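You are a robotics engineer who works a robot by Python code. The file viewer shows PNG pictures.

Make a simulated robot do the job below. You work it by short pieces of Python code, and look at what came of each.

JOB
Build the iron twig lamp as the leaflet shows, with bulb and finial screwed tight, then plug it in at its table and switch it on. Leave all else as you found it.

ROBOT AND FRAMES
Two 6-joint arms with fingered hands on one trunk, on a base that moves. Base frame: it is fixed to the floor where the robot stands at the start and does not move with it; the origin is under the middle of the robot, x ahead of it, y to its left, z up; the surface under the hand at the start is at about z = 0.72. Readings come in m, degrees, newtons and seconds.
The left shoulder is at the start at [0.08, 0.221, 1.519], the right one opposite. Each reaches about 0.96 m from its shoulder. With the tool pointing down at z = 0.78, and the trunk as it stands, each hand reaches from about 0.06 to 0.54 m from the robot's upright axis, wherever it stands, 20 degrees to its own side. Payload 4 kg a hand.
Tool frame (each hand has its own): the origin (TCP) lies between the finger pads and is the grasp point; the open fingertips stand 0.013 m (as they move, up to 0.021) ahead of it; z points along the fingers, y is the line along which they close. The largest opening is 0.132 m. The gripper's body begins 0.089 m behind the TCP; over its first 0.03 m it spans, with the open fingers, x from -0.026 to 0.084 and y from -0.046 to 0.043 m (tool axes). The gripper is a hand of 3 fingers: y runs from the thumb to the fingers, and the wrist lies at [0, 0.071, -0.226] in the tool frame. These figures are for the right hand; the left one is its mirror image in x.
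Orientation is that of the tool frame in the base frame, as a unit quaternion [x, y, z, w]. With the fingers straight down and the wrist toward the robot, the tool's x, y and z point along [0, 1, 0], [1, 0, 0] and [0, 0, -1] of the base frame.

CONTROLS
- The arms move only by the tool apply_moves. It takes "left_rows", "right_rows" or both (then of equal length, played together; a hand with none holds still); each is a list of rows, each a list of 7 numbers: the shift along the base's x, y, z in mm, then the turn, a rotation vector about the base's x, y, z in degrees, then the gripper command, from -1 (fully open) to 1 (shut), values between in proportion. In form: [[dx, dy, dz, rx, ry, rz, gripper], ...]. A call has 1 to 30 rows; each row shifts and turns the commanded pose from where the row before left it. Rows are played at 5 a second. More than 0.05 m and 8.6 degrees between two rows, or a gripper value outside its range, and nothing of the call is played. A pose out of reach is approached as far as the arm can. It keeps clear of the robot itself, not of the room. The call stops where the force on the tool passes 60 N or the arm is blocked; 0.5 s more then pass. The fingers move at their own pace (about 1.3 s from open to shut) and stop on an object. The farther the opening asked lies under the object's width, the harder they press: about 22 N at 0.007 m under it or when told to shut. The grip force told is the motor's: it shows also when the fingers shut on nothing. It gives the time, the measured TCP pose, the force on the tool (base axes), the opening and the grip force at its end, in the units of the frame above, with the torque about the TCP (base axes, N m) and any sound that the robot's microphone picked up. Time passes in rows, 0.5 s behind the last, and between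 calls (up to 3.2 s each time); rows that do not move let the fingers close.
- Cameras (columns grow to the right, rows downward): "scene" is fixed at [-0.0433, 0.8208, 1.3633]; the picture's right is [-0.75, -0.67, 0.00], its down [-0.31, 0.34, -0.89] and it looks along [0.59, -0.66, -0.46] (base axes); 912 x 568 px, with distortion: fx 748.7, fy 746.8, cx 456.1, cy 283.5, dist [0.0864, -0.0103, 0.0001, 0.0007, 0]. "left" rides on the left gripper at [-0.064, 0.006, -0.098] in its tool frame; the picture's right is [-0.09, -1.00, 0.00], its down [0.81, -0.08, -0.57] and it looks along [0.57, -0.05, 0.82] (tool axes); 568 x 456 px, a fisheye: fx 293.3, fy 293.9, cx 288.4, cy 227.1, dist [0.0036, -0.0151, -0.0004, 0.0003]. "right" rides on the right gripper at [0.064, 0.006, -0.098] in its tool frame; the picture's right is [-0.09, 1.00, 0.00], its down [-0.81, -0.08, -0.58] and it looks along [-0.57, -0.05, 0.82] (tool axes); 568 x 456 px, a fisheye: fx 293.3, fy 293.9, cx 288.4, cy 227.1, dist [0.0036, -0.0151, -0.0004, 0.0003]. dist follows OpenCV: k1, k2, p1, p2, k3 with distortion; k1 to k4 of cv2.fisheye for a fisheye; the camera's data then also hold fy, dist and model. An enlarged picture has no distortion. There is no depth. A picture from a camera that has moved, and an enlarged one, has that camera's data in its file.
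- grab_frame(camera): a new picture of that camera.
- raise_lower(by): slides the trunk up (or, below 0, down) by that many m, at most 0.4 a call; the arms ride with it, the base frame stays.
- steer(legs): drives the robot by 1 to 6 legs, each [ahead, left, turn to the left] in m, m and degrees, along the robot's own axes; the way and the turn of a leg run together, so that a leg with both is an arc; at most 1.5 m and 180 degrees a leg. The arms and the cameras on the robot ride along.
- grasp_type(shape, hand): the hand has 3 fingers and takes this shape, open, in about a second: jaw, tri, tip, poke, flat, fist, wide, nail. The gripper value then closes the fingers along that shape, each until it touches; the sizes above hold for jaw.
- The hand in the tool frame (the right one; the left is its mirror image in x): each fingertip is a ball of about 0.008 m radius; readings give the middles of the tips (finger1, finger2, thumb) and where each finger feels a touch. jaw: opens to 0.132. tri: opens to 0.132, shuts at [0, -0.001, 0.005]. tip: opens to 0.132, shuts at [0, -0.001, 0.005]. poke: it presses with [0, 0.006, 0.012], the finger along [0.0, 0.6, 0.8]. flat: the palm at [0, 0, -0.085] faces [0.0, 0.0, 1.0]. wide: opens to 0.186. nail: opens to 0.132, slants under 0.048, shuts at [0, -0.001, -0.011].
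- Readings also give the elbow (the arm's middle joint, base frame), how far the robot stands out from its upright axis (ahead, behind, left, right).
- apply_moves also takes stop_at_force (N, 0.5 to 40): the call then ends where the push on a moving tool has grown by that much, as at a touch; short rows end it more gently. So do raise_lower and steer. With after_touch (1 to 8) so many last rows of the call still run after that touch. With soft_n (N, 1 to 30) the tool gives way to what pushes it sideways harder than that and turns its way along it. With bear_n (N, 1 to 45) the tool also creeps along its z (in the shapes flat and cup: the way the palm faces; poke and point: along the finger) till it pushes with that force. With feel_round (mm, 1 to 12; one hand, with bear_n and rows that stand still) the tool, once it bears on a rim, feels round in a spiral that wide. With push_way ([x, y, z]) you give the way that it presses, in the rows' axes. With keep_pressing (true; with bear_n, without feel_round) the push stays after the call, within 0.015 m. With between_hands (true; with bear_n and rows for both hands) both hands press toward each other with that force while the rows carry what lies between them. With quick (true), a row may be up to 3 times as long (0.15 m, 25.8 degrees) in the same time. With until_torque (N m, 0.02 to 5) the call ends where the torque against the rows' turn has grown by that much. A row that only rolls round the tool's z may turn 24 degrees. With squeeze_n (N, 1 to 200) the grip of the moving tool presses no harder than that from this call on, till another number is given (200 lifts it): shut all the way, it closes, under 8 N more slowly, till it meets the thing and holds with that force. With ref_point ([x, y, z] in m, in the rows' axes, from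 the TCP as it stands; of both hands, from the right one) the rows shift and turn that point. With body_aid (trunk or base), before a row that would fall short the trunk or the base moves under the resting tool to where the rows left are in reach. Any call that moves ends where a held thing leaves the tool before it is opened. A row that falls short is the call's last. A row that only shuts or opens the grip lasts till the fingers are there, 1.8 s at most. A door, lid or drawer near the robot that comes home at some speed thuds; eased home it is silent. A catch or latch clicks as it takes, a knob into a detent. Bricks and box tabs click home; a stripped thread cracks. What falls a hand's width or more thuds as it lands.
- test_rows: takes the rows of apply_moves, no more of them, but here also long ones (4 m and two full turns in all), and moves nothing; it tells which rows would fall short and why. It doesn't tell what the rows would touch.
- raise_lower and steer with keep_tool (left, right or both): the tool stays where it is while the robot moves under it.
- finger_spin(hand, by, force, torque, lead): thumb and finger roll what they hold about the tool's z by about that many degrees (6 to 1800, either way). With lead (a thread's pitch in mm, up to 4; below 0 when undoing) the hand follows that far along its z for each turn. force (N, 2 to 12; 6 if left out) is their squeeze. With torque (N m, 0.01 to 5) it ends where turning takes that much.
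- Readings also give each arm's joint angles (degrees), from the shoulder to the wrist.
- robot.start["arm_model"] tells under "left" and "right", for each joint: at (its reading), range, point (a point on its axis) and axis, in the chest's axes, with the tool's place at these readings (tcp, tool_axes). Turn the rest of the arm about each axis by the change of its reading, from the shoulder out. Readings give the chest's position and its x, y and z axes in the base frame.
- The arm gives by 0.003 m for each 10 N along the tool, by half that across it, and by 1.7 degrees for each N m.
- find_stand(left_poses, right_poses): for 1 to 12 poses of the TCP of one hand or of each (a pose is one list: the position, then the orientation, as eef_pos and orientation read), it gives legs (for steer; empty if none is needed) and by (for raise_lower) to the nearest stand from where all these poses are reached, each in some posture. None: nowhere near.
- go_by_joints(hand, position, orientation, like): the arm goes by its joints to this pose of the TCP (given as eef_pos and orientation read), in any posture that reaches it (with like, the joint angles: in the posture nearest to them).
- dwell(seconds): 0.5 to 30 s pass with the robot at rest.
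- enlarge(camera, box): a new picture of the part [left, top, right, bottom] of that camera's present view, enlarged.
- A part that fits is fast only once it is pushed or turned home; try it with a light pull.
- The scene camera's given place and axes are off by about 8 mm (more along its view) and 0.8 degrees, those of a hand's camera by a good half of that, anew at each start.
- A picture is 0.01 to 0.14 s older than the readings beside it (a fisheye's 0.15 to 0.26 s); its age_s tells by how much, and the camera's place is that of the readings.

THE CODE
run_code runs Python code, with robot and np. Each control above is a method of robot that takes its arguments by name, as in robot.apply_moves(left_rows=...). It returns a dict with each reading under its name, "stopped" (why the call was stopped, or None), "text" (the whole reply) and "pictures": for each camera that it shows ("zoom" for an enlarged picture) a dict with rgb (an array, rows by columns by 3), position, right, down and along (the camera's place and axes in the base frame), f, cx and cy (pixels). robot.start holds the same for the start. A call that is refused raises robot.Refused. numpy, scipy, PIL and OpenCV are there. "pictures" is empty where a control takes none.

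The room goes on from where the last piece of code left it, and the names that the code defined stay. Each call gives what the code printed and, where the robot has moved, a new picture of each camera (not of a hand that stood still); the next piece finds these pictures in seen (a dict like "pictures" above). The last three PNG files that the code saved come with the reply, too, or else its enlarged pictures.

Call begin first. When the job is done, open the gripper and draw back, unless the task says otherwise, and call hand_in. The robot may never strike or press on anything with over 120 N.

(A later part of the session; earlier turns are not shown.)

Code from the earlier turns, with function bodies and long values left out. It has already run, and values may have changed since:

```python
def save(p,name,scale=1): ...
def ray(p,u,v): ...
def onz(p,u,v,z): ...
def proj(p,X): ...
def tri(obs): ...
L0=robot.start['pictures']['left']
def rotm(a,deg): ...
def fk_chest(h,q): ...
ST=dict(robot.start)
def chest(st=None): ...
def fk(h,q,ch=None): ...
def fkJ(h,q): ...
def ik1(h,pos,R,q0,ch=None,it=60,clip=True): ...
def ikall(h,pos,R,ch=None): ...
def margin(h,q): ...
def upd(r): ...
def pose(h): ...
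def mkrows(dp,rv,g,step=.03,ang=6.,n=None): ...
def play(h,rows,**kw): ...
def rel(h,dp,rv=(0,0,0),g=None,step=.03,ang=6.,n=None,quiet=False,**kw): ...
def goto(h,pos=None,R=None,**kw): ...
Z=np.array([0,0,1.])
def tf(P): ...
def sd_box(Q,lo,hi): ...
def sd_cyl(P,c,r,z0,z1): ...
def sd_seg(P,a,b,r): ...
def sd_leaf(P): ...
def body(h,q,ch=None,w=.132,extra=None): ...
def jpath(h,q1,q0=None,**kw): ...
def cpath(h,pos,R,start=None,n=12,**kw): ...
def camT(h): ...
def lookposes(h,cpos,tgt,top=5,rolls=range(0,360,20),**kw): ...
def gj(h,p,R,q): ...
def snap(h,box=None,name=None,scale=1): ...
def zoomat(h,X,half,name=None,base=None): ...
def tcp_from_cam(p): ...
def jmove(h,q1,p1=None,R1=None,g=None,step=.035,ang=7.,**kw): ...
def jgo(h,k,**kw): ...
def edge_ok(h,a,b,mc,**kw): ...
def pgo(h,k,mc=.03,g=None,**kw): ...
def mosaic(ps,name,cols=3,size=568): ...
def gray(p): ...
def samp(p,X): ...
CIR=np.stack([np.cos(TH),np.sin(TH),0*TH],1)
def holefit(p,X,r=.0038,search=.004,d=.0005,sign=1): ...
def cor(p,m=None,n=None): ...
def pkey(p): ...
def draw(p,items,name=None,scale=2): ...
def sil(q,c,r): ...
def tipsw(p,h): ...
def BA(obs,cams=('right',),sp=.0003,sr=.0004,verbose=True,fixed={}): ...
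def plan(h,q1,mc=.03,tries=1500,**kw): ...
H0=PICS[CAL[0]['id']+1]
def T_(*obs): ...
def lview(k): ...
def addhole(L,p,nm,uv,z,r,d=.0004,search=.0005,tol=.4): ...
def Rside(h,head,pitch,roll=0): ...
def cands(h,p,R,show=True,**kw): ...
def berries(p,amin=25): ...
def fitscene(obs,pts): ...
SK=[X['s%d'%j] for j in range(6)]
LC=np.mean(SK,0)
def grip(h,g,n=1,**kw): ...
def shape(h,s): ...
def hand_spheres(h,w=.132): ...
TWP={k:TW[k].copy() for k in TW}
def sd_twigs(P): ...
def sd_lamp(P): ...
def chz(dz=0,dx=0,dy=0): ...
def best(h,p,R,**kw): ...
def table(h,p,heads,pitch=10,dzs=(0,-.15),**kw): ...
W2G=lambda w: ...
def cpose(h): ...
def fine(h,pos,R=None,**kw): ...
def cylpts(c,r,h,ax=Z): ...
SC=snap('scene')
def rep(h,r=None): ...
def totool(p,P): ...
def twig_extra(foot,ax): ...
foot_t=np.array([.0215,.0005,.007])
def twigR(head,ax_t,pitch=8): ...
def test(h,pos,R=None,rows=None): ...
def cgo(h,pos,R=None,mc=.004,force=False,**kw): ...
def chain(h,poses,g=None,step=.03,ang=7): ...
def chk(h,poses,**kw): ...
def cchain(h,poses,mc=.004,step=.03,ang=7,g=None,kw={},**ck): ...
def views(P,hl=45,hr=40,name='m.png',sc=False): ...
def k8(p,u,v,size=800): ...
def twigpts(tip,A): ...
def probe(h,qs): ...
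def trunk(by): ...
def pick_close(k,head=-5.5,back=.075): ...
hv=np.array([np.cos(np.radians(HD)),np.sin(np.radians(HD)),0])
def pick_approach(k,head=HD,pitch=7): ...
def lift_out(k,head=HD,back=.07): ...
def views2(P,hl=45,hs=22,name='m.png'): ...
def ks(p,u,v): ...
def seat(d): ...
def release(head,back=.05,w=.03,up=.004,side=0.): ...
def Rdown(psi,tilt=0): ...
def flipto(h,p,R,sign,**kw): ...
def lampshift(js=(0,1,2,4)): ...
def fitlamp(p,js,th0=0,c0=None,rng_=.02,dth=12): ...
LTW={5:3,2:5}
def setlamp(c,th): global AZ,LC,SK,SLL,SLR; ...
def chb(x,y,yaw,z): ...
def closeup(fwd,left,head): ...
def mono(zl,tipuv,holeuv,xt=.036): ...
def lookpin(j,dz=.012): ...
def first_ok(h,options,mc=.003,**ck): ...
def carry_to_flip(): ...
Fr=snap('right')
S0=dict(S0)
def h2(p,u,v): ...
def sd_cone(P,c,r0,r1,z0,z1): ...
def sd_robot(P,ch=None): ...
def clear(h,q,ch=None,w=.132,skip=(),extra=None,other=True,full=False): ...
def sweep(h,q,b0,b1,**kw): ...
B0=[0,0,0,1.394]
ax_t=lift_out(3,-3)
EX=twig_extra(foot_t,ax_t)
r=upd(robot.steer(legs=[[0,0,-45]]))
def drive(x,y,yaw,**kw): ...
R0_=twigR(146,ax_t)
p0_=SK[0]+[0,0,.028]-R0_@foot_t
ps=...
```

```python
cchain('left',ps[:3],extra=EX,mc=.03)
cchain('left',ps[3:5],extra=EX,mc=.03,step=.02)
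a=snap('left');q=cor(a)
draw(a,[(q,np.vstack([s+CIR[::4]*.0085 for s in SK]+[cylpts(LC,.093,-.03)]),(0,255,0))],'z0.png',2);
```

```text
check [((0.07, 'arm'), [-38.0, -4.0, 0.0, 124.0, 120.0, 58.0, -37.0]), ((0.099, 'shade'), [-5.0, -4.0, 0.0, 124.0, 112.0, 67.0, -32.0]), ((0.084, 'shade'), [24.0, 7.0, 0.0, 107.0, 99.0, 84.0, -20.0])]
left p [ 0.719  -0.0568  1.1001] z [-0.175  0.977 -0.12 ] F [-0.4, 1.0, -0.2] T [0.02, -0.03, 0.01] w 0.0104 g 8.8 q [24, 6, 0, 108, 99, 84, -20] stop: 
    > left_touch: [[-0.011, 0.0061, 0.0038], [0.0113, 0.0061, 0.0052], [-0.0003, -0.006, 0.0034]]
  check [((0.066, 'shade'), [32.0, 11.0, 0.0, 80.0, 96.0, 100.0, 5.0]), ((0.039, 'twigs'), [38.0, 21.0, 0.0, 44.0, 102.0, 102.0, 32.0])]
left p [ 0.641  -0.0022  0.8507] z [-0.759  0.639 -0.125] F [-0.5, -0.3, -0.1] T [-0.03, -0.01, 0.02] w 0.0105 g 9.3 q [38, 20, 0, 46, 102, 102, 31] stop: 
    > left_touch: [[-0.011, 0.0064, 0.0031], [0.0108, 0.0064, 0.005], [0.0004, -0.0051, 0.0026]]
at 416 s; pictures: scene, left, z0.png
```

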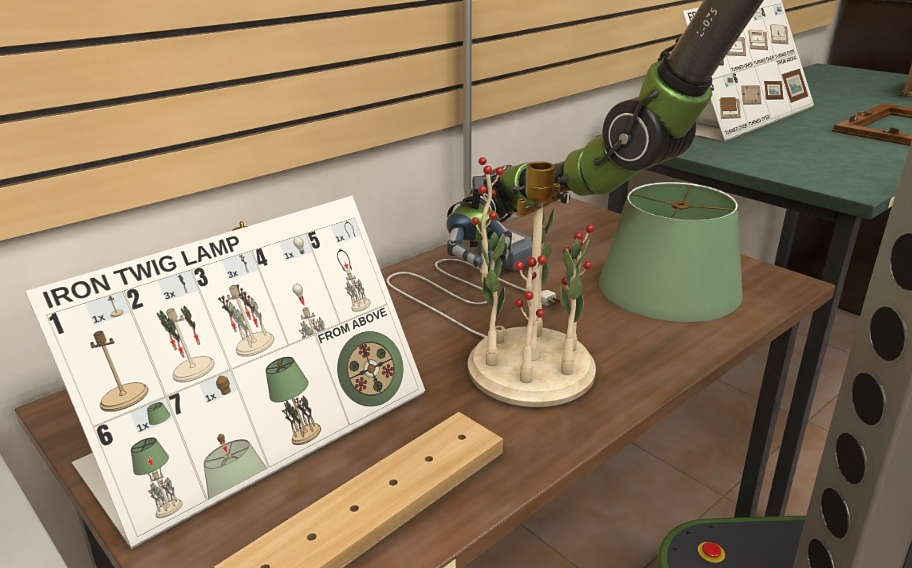

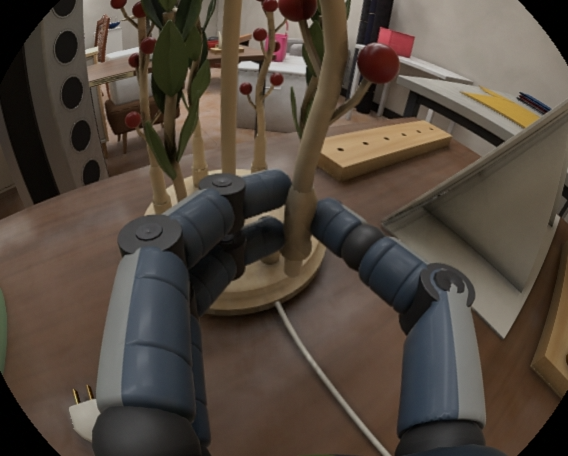

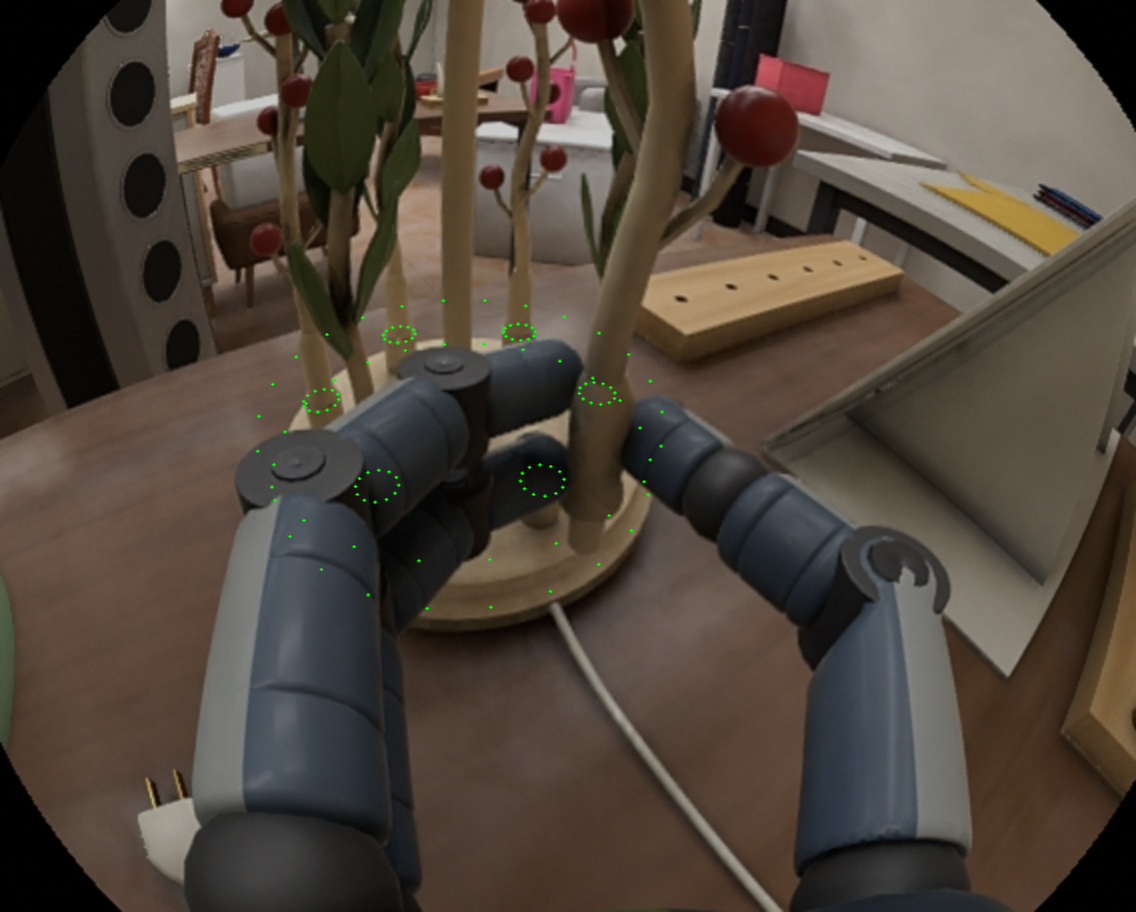

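```python
R0_=twigR(148,ax_t);p0_=SK[0]+[0,0,.026]-R0_@foot_t
cchain('left',[(p0_+[.025,-.003,.001],R0_),(p0_,R0_)],extra=EX,mc=-.004,step=.01,kw=dict(stop_at_force=3))
zl=lookpin(0)
```

```text
check [((0.016, 'lamp'), [45.0, 24.0, 0.0, 32.0, 105.0, 101.0, 41.0]), ((-0.002, 'twigs'), [45.0, 18.0, 0.0, 42.0, 104.0, 102.0, 37.0])]
left p [0.5817 0.0395 0.816 ] z [-0.842  0.526 -0.117] F [-0.2, 0.9, -1.6] T [0.03, -0.02, 0.04] w 0.0106 g 9.1 q [46, 17, 0, 43, 103, 102, 36] stop: 
    > left_touch: [[-0.0108, 0.0057, 0.0035], [0.0106, 0.0059, 0.0052], [0.0001, -0.006, 0.0035]]
at 419 s; pictures: scene, left, m.png
```

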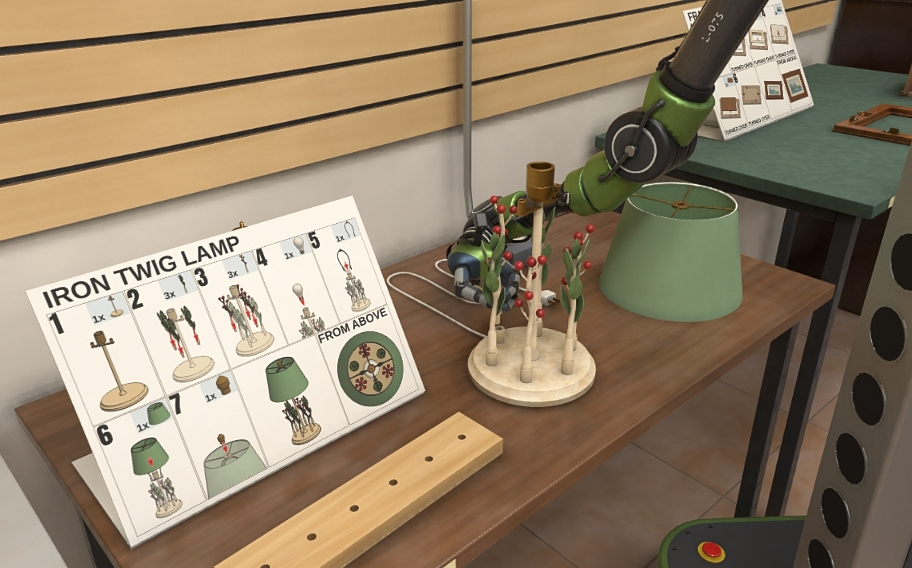

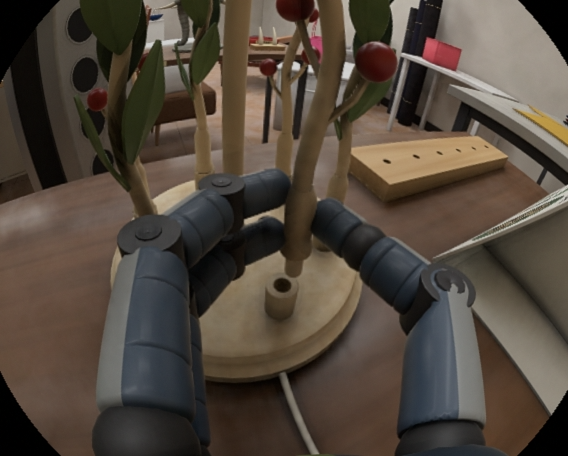

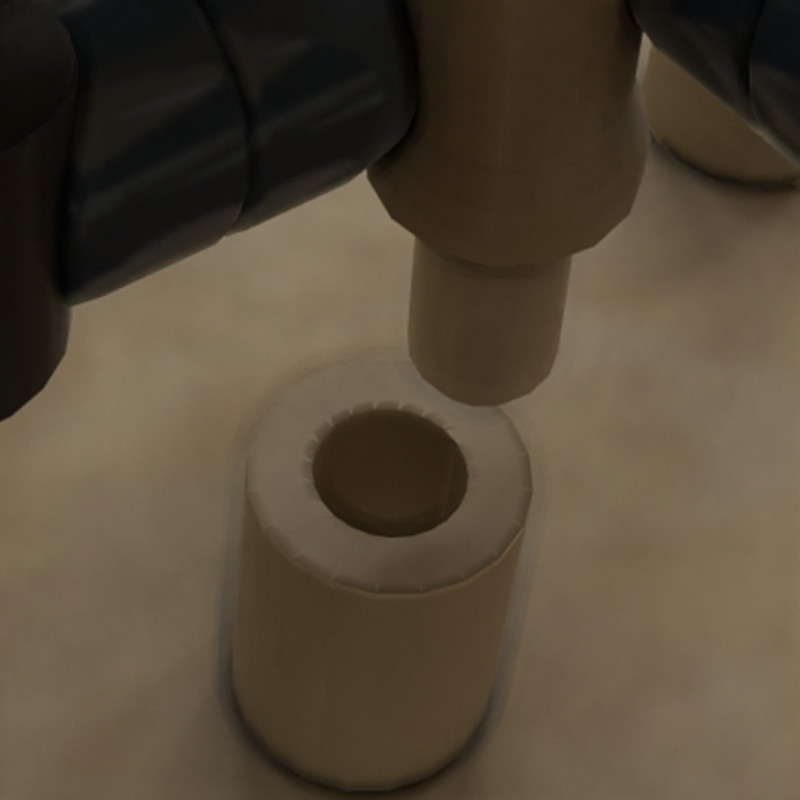

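```python
d=mono(zl,(483,336),(391,473));print(SK[0])
rel('left',[d[0],d[1],d[2]+.007],stop_at_force=3)
zl=lookpin(0,.01)
```

```text
tip_t [ 0.036  -0.0015  0.0112] hole [0.5755 0.0411 0.7681] d [ -1.5615  -3.9953 -12.4711]
[0.5778 0.0392 0.7681]
left p [0.5789 0.0352 0.8116] z [-0.843  0.526 -0.116] F [-0.6, -0.4, -1.5] T [-0.02, 0.03, 0.02] w 0.0106 g 9.6 q [45, 18, 0, 41, 104, 102, 38] stop: 
    > left_touch: [[-0.0107, 0.0059, 0.0025], [0.011, 0.0066, 0.0053], [0.0004, -0.0057, 0.0028]]
at 420 s; pictures: scene, left, m.png
```

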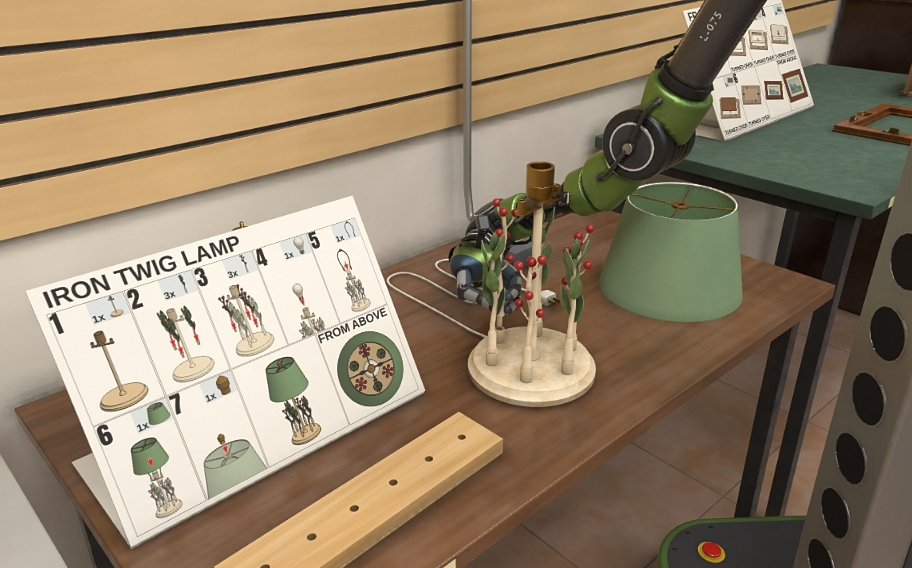

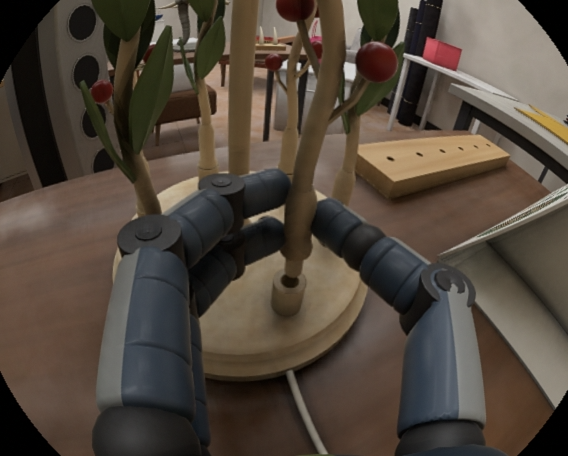

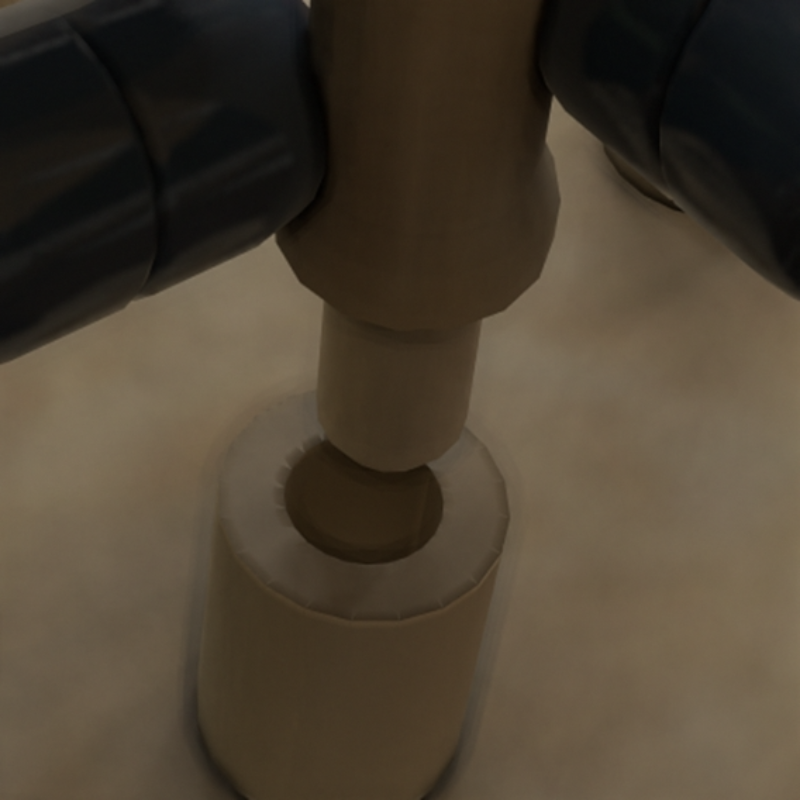

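```python
d=mono(zl,(392,401),(364,500))
r=seat(d)
zl=lookpin(0,.005)
```

```text
tip_t [ 0.036  -0.0015  0.0112] hole [0.5776 0.0383 0.7681] d [ 0.6817 -1.3806 -7.6093]
left p [0.5799 0.0346 0.7966] z [-0.842  0.526 -0.117] F [0.4, 1.0, -0.2] T [0.01, 0.02, -0.02] w 0.0098 g 10.9 q [45, 22, 0, 32, 105, 100, 43] stop: stopped in row 10 (left hand): the force on the tool changed by as much as was asked; the commanded pose now l
    > left_touch: [[-0.0106, 0.0062, 0.0029], [0.0108, 0.005, 0.0053], [0.0006, -0.0054, 0.0031]]
at 424 s; pictures: scene, left, m.png
```

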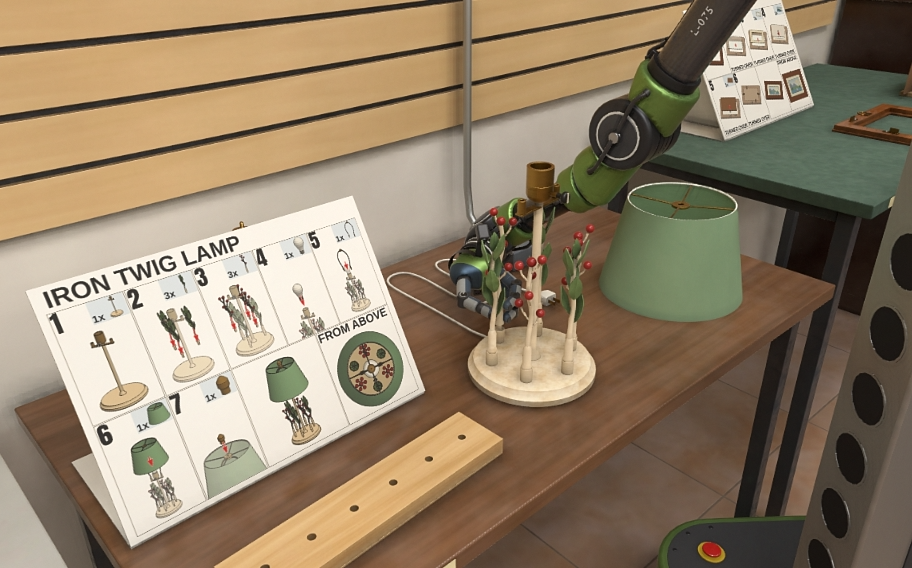

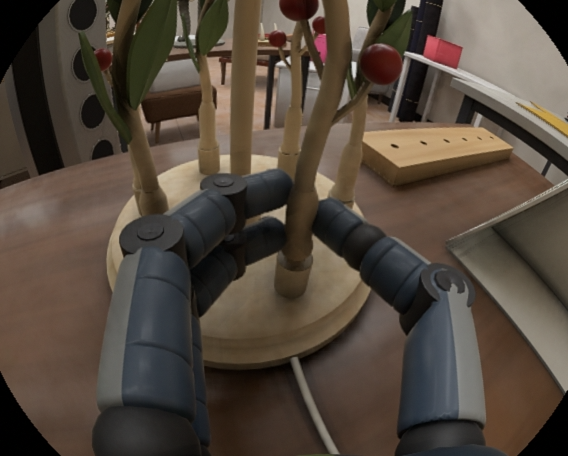

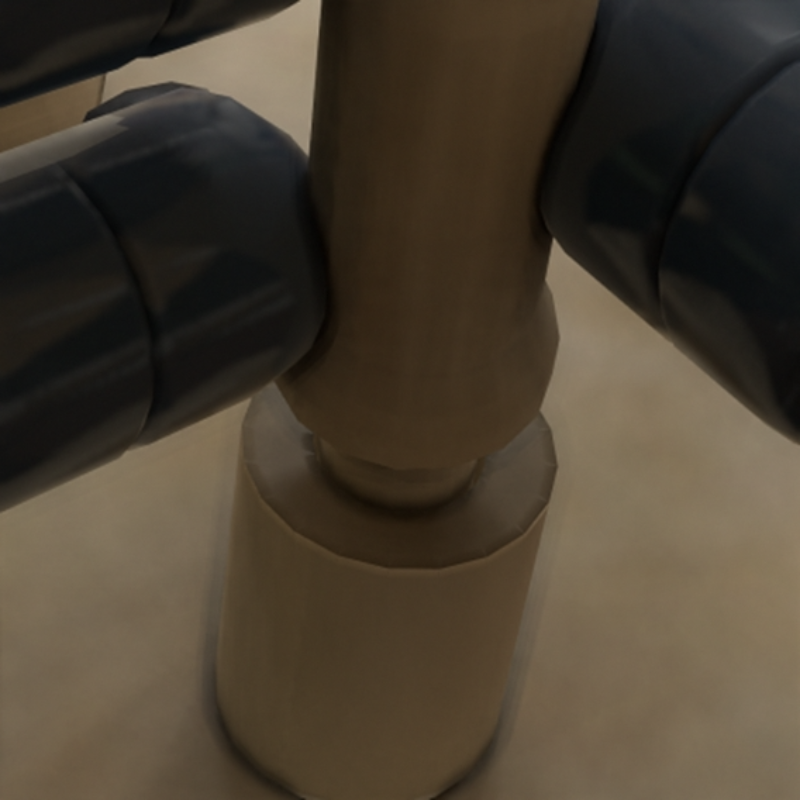

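```python
print(clear('left',ST['left_joint angles'],w=.01,full=True))
r=rel('left',[0,0,-.016],step=.001,stop_at_force=10,squeeze_n=22)
zl=lookpin(0,.005)
```

```text
{'table': 0.043, 'twigs': 0.009, 'lamp': 0.009, 'shade': 0.078, 'outlet': 0.018, 'plug': 0.06}
left p [0.5812 0.035  0.7943] z [-0.842  0.526 -0.117] F [-0.3, 2.9, 3.7] T [0.04, -0.01, 0.0] w 0.0096 g 21.7 q [45, 22, 0, 30, 105, 100, 44] stop: stopped in row 5 (left hand): the force on the tool changed by as much as was asked; the commanded pose now li
    > left_touch: [[-0.0112, 0.0056, 0.0036], [0.0115, 0.005, 0.0044], [-0.0003, -0.0062, 0.0031]]
at 425 s; pictures: scene, m.png
```

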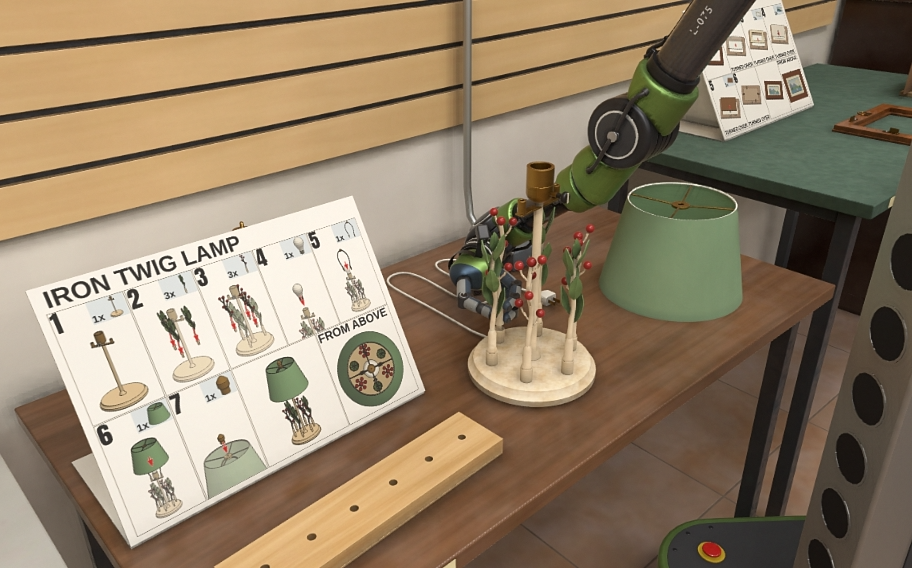

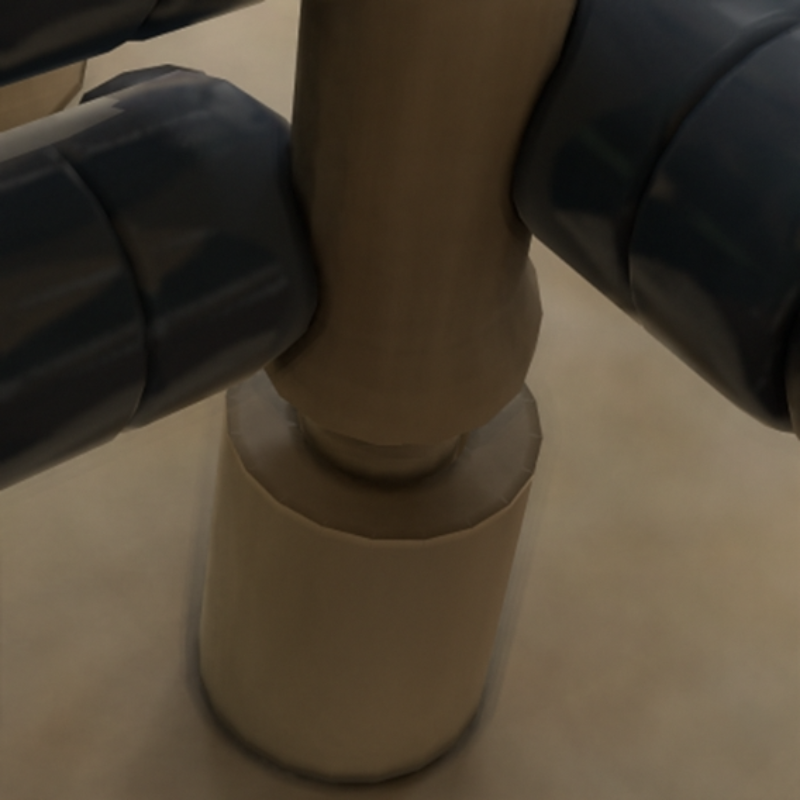

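```python
p=zoomat('scene',SK[0]+[0,0,.12],50,None,cor(SC))
draw(p,[(cor(p),SK[0]+Z*np.arange(0,.175,.005)[:,None],(0,255,0))],'z0.png',1);print(berries(p,150))
r=upd(robot.dwell(seconds=1));rep('left')
```

```text
[[417.9413  19.3995  22.0828]
 [458.5789  69.2822  25.288 ]
 [526.5568  72.3471  23.0214]
 [692.164  291.1922  26.2151]
 [632.9947 304.4547  27.9886]
 [562.1004 325.352   25.799 ]
 [500.5665 331.915   22.7362]
 [617.3183 495.8207  25.6318]
 [561.3543 538.3754  24.2405]]
left p [0.5812 0.0349 0.7943] z [-0.842  0.526 -0.117] F [-0.5, 3.2, 3.7] T [-0.02, -0.01, 0.0] w 0.0096 g 22.0 q [45, 22, 0, 30, 105, 100, 44] stop: 
    > left_touch: [[-0.0106, 0.0063, 0.0027], [0.0111, 0.0046, 0.0048], [0.0008, -0.0069, 0.002]]
at 426 s; pictures: scene, z0.png
```

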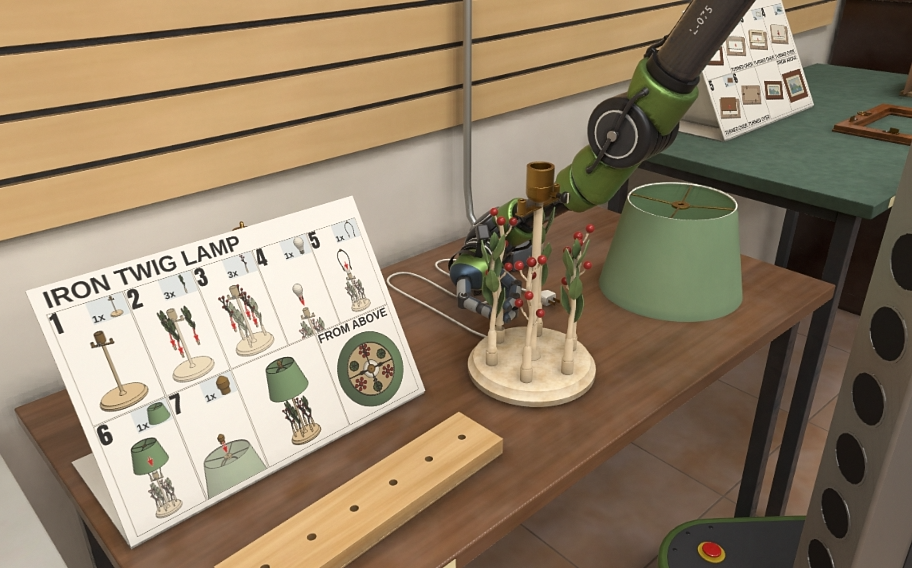

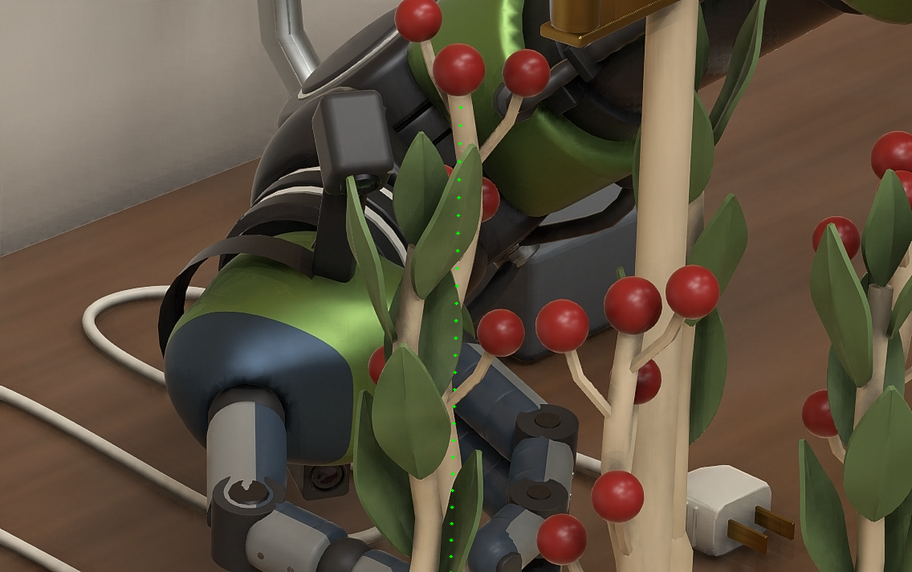

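```python
top=onz(cor(p),458.6,69.3,.7681+.1725);print(top-SK[0])
dv=-(top-SK[0])[:2];ang=np.degrees(np.linalg.norm(dv)/.175);w=np.cross(Z,np.r_[dv,0]);w/=np.linalg.norm(w);print(ang,w)
rel('left',[0,0,.001],quiet=True)
ref=SK[0]-[0,0,.004]-cpose('left')[0]
r=rel('left',[0,0,0],w*min(ang,5),ang=1.,ref_point=[float(x) for x in ref])
p=zoomat('scene',SK[0]+[0,0,.12],50,None,cor(SC));b=berries(p,150);print(b[:3])
r=rel('left',[0,0,-.016],step=.001,stop_at_force=10)
zl=lookpin(0,.005)
```

```text
[ 0.0119 -0.0139  0.1725]
5.985640476547569 [-0.7605 -0.6493  0.    ]
left p [0.5788 0.0367 0.7969] z [-0.834  0.514 -0.203] F [0.0, 2.5, 0.0] T [0.04, -0.02, -0.01] w 0.0095 g 15.7 q [46, 16, 0, 45, 107, 99, 38] stop: 
    > left_touch: [[-0.0108, 0.0057, 0.0015], [0.0119, 0.0054, 0.0053], [0.0, -0.0062, 0.0031]]
[[427.2869  25.9172  23.0283]
 [467.8962  80.3108  25.6815]
 [536.1648  83.3481  23.0491]]
left p [0.5798 0.0381 0.7886] z [-0.833  0.515 -0.204] F [-0.7, 5.1, 2.9] T [-0.01, -0.07, -0.04] w 0.0096 g 21.9 q [46, 17, 0, 41, 107, 98, 41] stop: stopped in row 13 (left hand): the force on the tool changed by as much as was asked; the commanded pose now l
    > left_touch: [[-0.0119, 0.006, 0.0028], [0.0103, 0.0055, 0.0051], [0.0001, -0.0063, 0.0031]]
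    > heard: snap
at 431 s; pictures: scene, left, m.png
```

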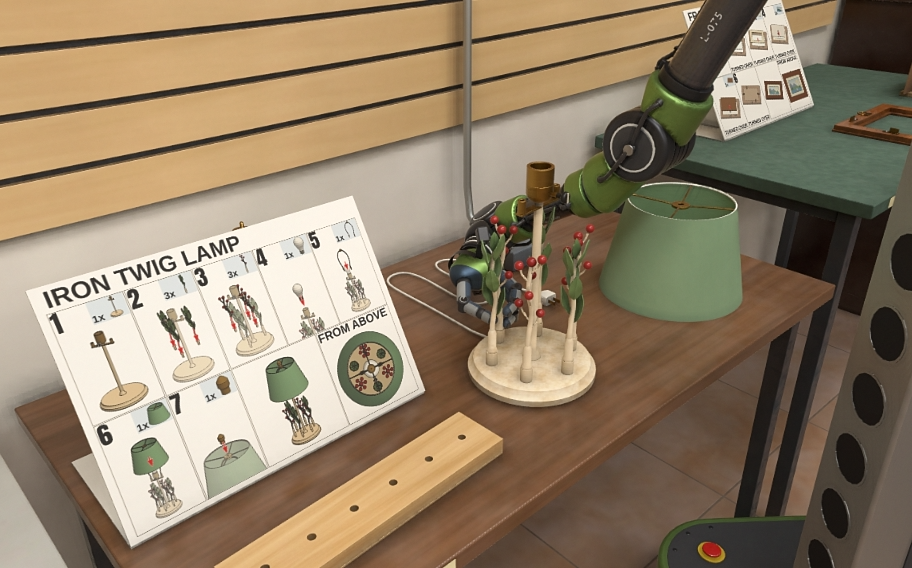

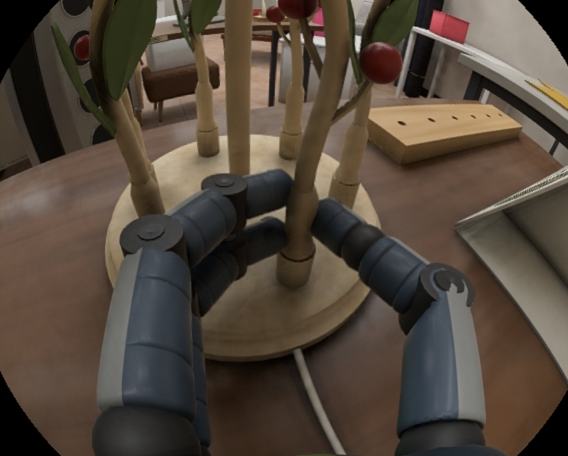

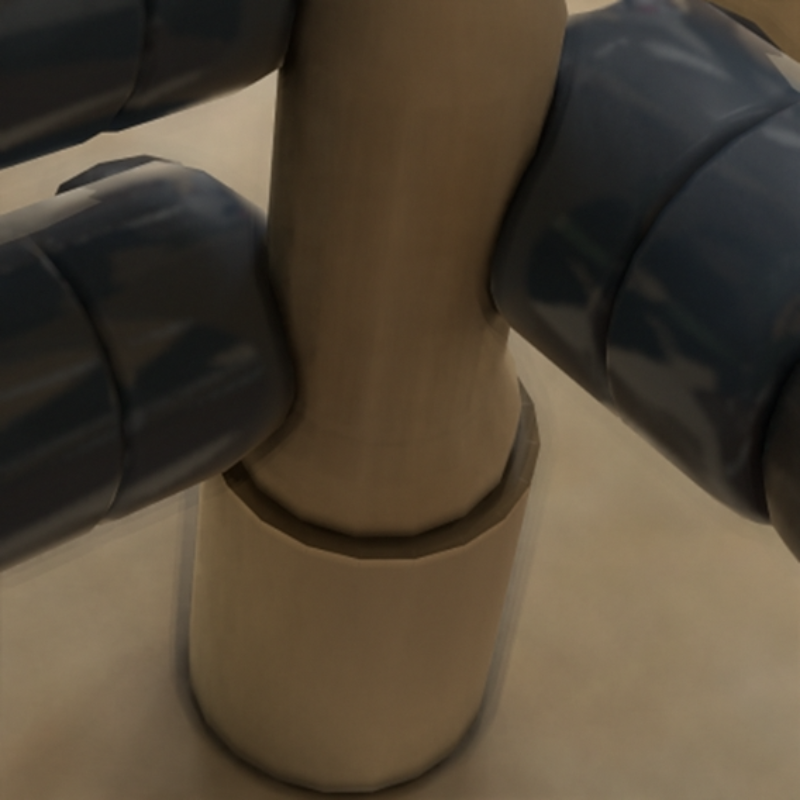

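```python
rel('left',[0,.001,0],quiet=True)
release(148,.035,side=-.006);LTW[3]=0;TWP[3]=SK[0].copy()
cchain('left',[([.65,0.0,.87],Rside('left',140,10))],mc=.002,step=.02)
a=snap('left');zoomat('left',LC+[0,0,.03],110,'z0.png',cor(a))
cchain('left',[([.68,-.01,.97],Rside('left',125,12)),([.75,.03,1.0],Rside('left',85,15))],mc=.02)
B1_=snap('left');BZ1=zoomat('left',[.86,.27,.82],100,'z1.png',cor(B1_))
```

```text
left p [0.5796 0.0385 0.789 ] z [-0.834  0.513 -0.205] F [1.3, 2.2, -1.1] T [-0.06, -0.05, -0.02] w 0.0096 g 22.0 q [46, 17, 0, 42, 107, 98, 40] stop: stopped in row 8 (left hand): the force on the tool changed by as much as was asked; the commanded pose now li
    > left_touch: [[-0.0108, 0.0065, 0.0027], [0.0101, 0.0048, 0.0052], [-0.0002, -0.0052, 0.0035]]
PULL held
left p [0.6119 0.0239 0.7948] z [-0.833  0.514 -0.202] F [0.0, 0.4, -0.2] T [-0.03, -0.01, 0.01] w 0.0307 g 0.1 q [44, 25, 0, 31, 109, 99, 44] stop: 
  check [((0.009, 'twigs'), [38.0, 19.0, 0.0, 53.0, 102.0, 102.0, 27.0])]
left p [0.6483 0.0002 0.8706] z [-0.756  0.629 -0.179] F [-0.2, 0.0, 1.1] T [0.01, 0.0, 0.01] w 0.0307 g 0.0 q [38, 18, 0, 55, 103, 102, 26] stop: 
  check [((0.039, 'twigs'), [34.0, 11.0, 0.0, 83.0, 99.0, 96.0, 5.0]), ((0.068, 'twigs'), [39.0, -4.0, 0.0, 107.0, 114.0, 55.0, -15.0])]
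left p [0.7525 0.029  1.0008] z [ 0.087  0.963 -0.255] F [-1.0, -0.5, 0.3] T [0.01, 0.01, -0.02] w 0.0308 g 0.1 q [39, -4, 0, 107, 114, 55, -15] stop:
at 442 s; pictures: scene, left, z0.png, z1.png
```

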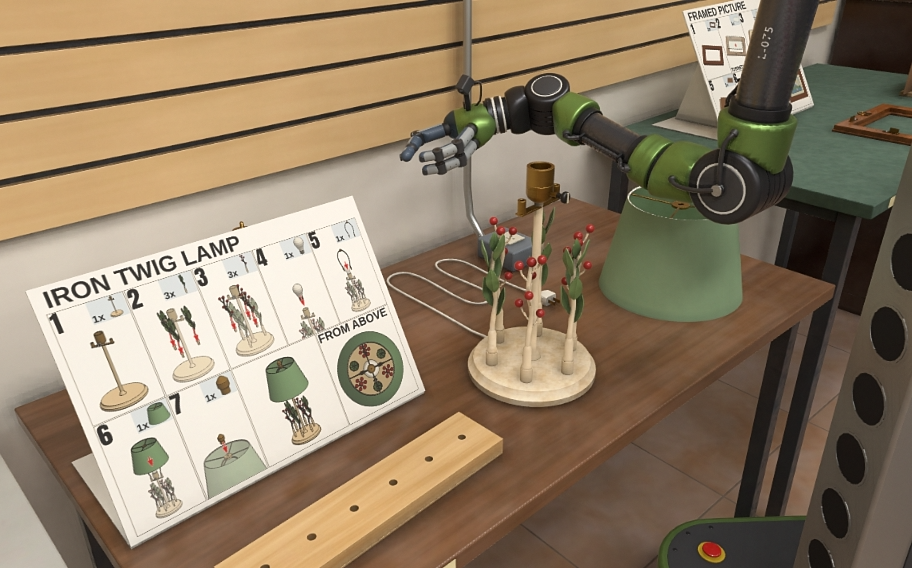

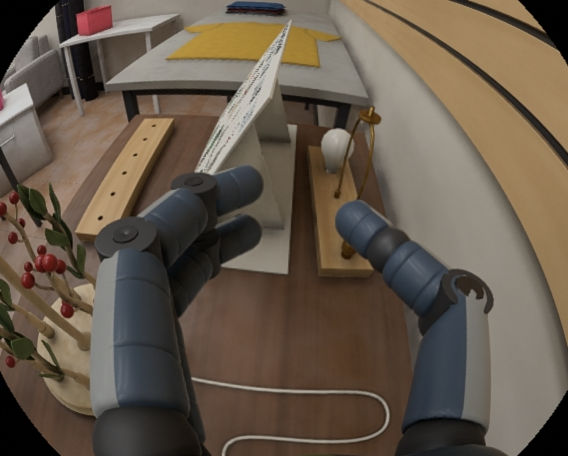

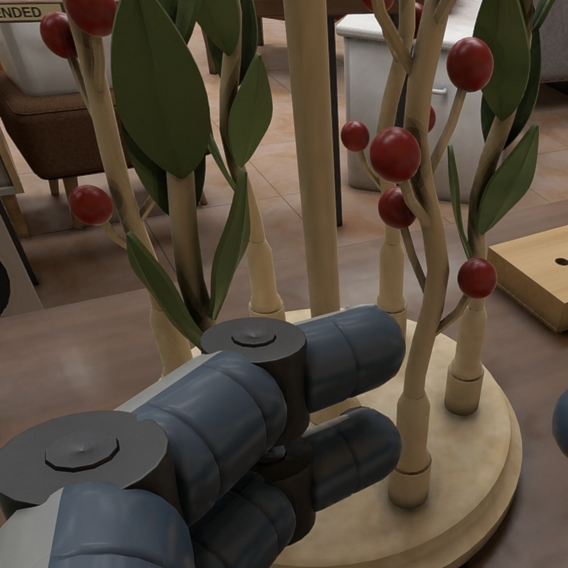

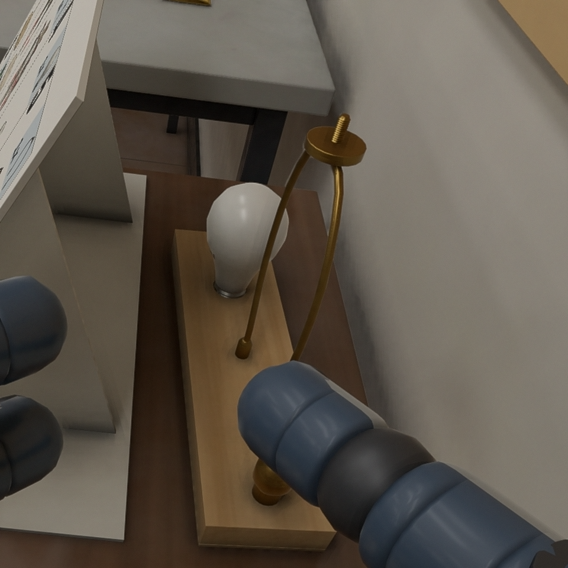

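```python
grip('left',-1)
BV=[];BF=[]
for P,hd,pt in(([.76,.06,1.02],70,15),([.78,.10,.90],62,0)):
    cchain('left',[(P,Rside('left',hd,pt))],mc=.015,step=.025)
    robot.dwell(seconds=.5);a=snap('left');BF.append(a);BV.append(zoomat('left',[.865,.28,.83],115,None,cor(a)))
mosaic(BV,'m.png',2,900)
```

```text
check [((0.064, 'twigs'), [49.0, -10.0, 0.0, 116.0, 137.0, 37.0, -39.0])]
left p [0.7605 0.0596 1.0204] z [ 0.332  0.907 -0.258] F [0.6, -1.4, 0.1] T [0.0, -0.01, -0.03] w 0.1312 g 0.1 q [50, -10, 0, 117, 138, 37, -40] stop: 
  check [((-0.017, 'twigs'), [59.0, -7.0, 0.0, 83.0, 29.0, 15.0, 62.0])]
Traceback (most recent call last):
  File "code104", line 5, in <module>
    cchain('left',[(P,Rside('left',hd,pt))],mc=.015,step=.025)
    ~~~~~~^^^^^^^^^^^^^^^^^^^^^^^^^^^^^^^^^^^^^^^^^^^^^^^^^^^^
  File "code39", line 5, in cchain
    if not ok or min(o[0][0] for o in out)<mc:raise Exception('unsafe')
                                              ^^^^^^^^^^^^^^^^^^^^^^^^^
Exception: unsafe
at 445 s; pictures: scene, left, 599_zoom.png
```

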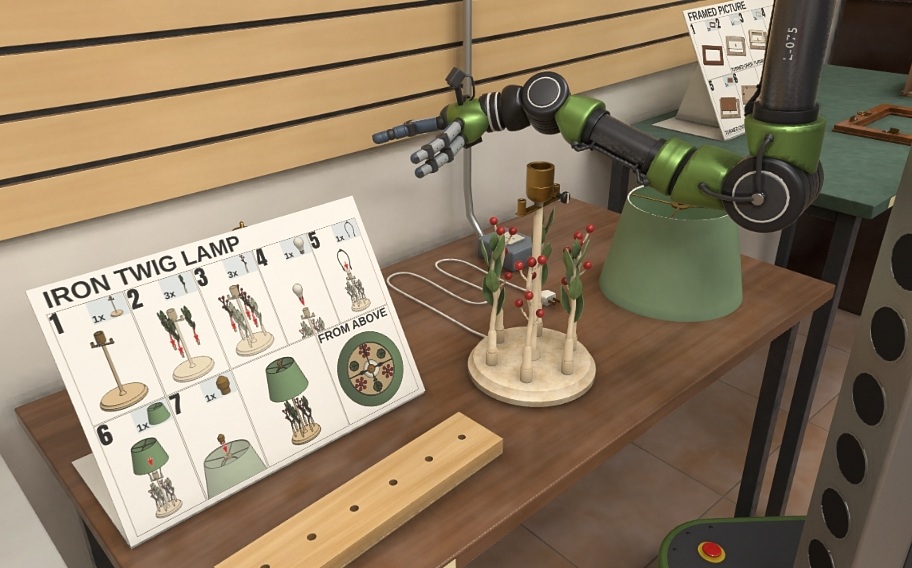

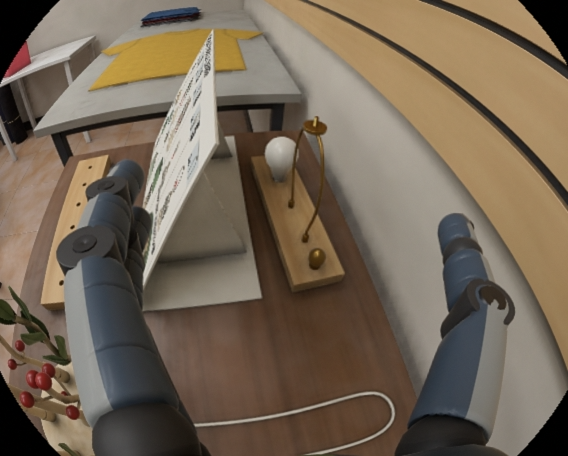

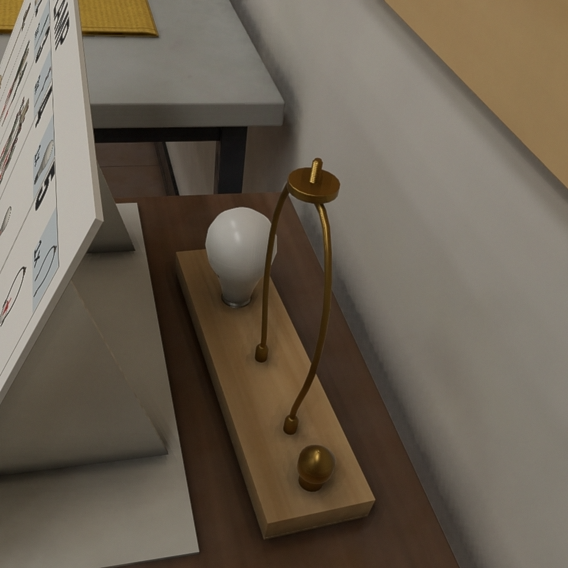

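```python
L0=dict(L0);L0['cam']='left';B_=BV[0]
sz=snap('scene',[215,205,275,245])
print('stud top',T_((B_,317,160),(BZ1,345,116),(L0,167,191)))
print('disc',T_((B_,314,182),(BZ1,335,143),(L0,178,185)))
print('foot far',T_((B_,262,356),(BZ1,243,352),(H0,489,117)))
print('foot near',T_((B_,290,428),(L0,282,111)),onz(cor(B_),290,428,.742))
print('finial',T_((B_,316,464),(L0,281,75)),T_((B_,316,464),(Fr,66.5,223)))
print('bulb',T_((B_,241,243),(BZ1,247,223),(L0,247,226)),T_((B_,241,243),(Fr,9,235)))
print('bulb base',onz(cor(B_),237,299,.742))
print('board',[onz(cor(B_),*uv,.742) for uv in((176,252),(267,526),(374,499))],T_((B_,267,526),(BZ1,203,528)),T_((B_,176,252),(BZ1,175,231)))
print('leaflet top right',T_((B_,101,221),(L0,288,99),(S0,352,197)),'leaflet base rear',onz(cor(B_),198,552,.72),onz(cor(B_),138,204,.72))
print('gray table',T_((B_,283,105),(BZ1,334,91)),T_((BF[0],36,128),(B1_,108,83)))
print('table back-left corner',onz(cor(B_),281,194,.72))
save(sz,'z0.png')
```

```text
stud top (array([0.8757, 0.2783, 0.9384]), [2.1, 2.4, 0.8])
disc (array([0.8759, 0.2783, 0.9249]), [1.7, 1.9, 0.8])
foot far (array([0.8828, 0.325 , 0.7344]), [2.0, 2.0, 1.0])
foot near (array([0.8745, 0.2414, 0.7434]), [1.1, 1.1]) [0.8739 0.2417 0.742 ]
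finial (array([0.8705, 0.1921, 0.7656]), [0.3, 0.3]) (array([0.8744, 0.1965, 0.7579]), [0.4, 0.4])
bulb (array([0.8814, 0.3944, 0.8012]), [3.1, 2.3, 0.9]) (array([0.8866, 0.4117, 0.786 ]), [1.8, 1.8])
bulb base [0.8786 0.3916 0.742 ]
board [array([0.8412, 0.4691, 0.742 ]), array([0.8296, 0.168 , 0.742 ]), array([0.91  , 0.1678, 0.742 ])] (array([0.8327, 0.172 , 0.7339]), [0.8, 0.8]) (array([0.8522, 0.5032, 0.7166]), [2.7, 2.7])
leaflet top right (array([0.7426, 0.1754, 0.9835]), [0.7, 1.0, 1.6]) leaflet base rear [0.7838 0.1724 0.72  ] [0.828  0.5889 0.72  ]
gray table (array([1.0264, 0.6732, 0.7811]), [4.9, 4.9]) (array([0.3205, 0.6646, 0.8205]), [3.1, 3.1])
table back-left corner [0.9941 0.5819 0.72  ]
at 445 s; pictures: z0.png
```

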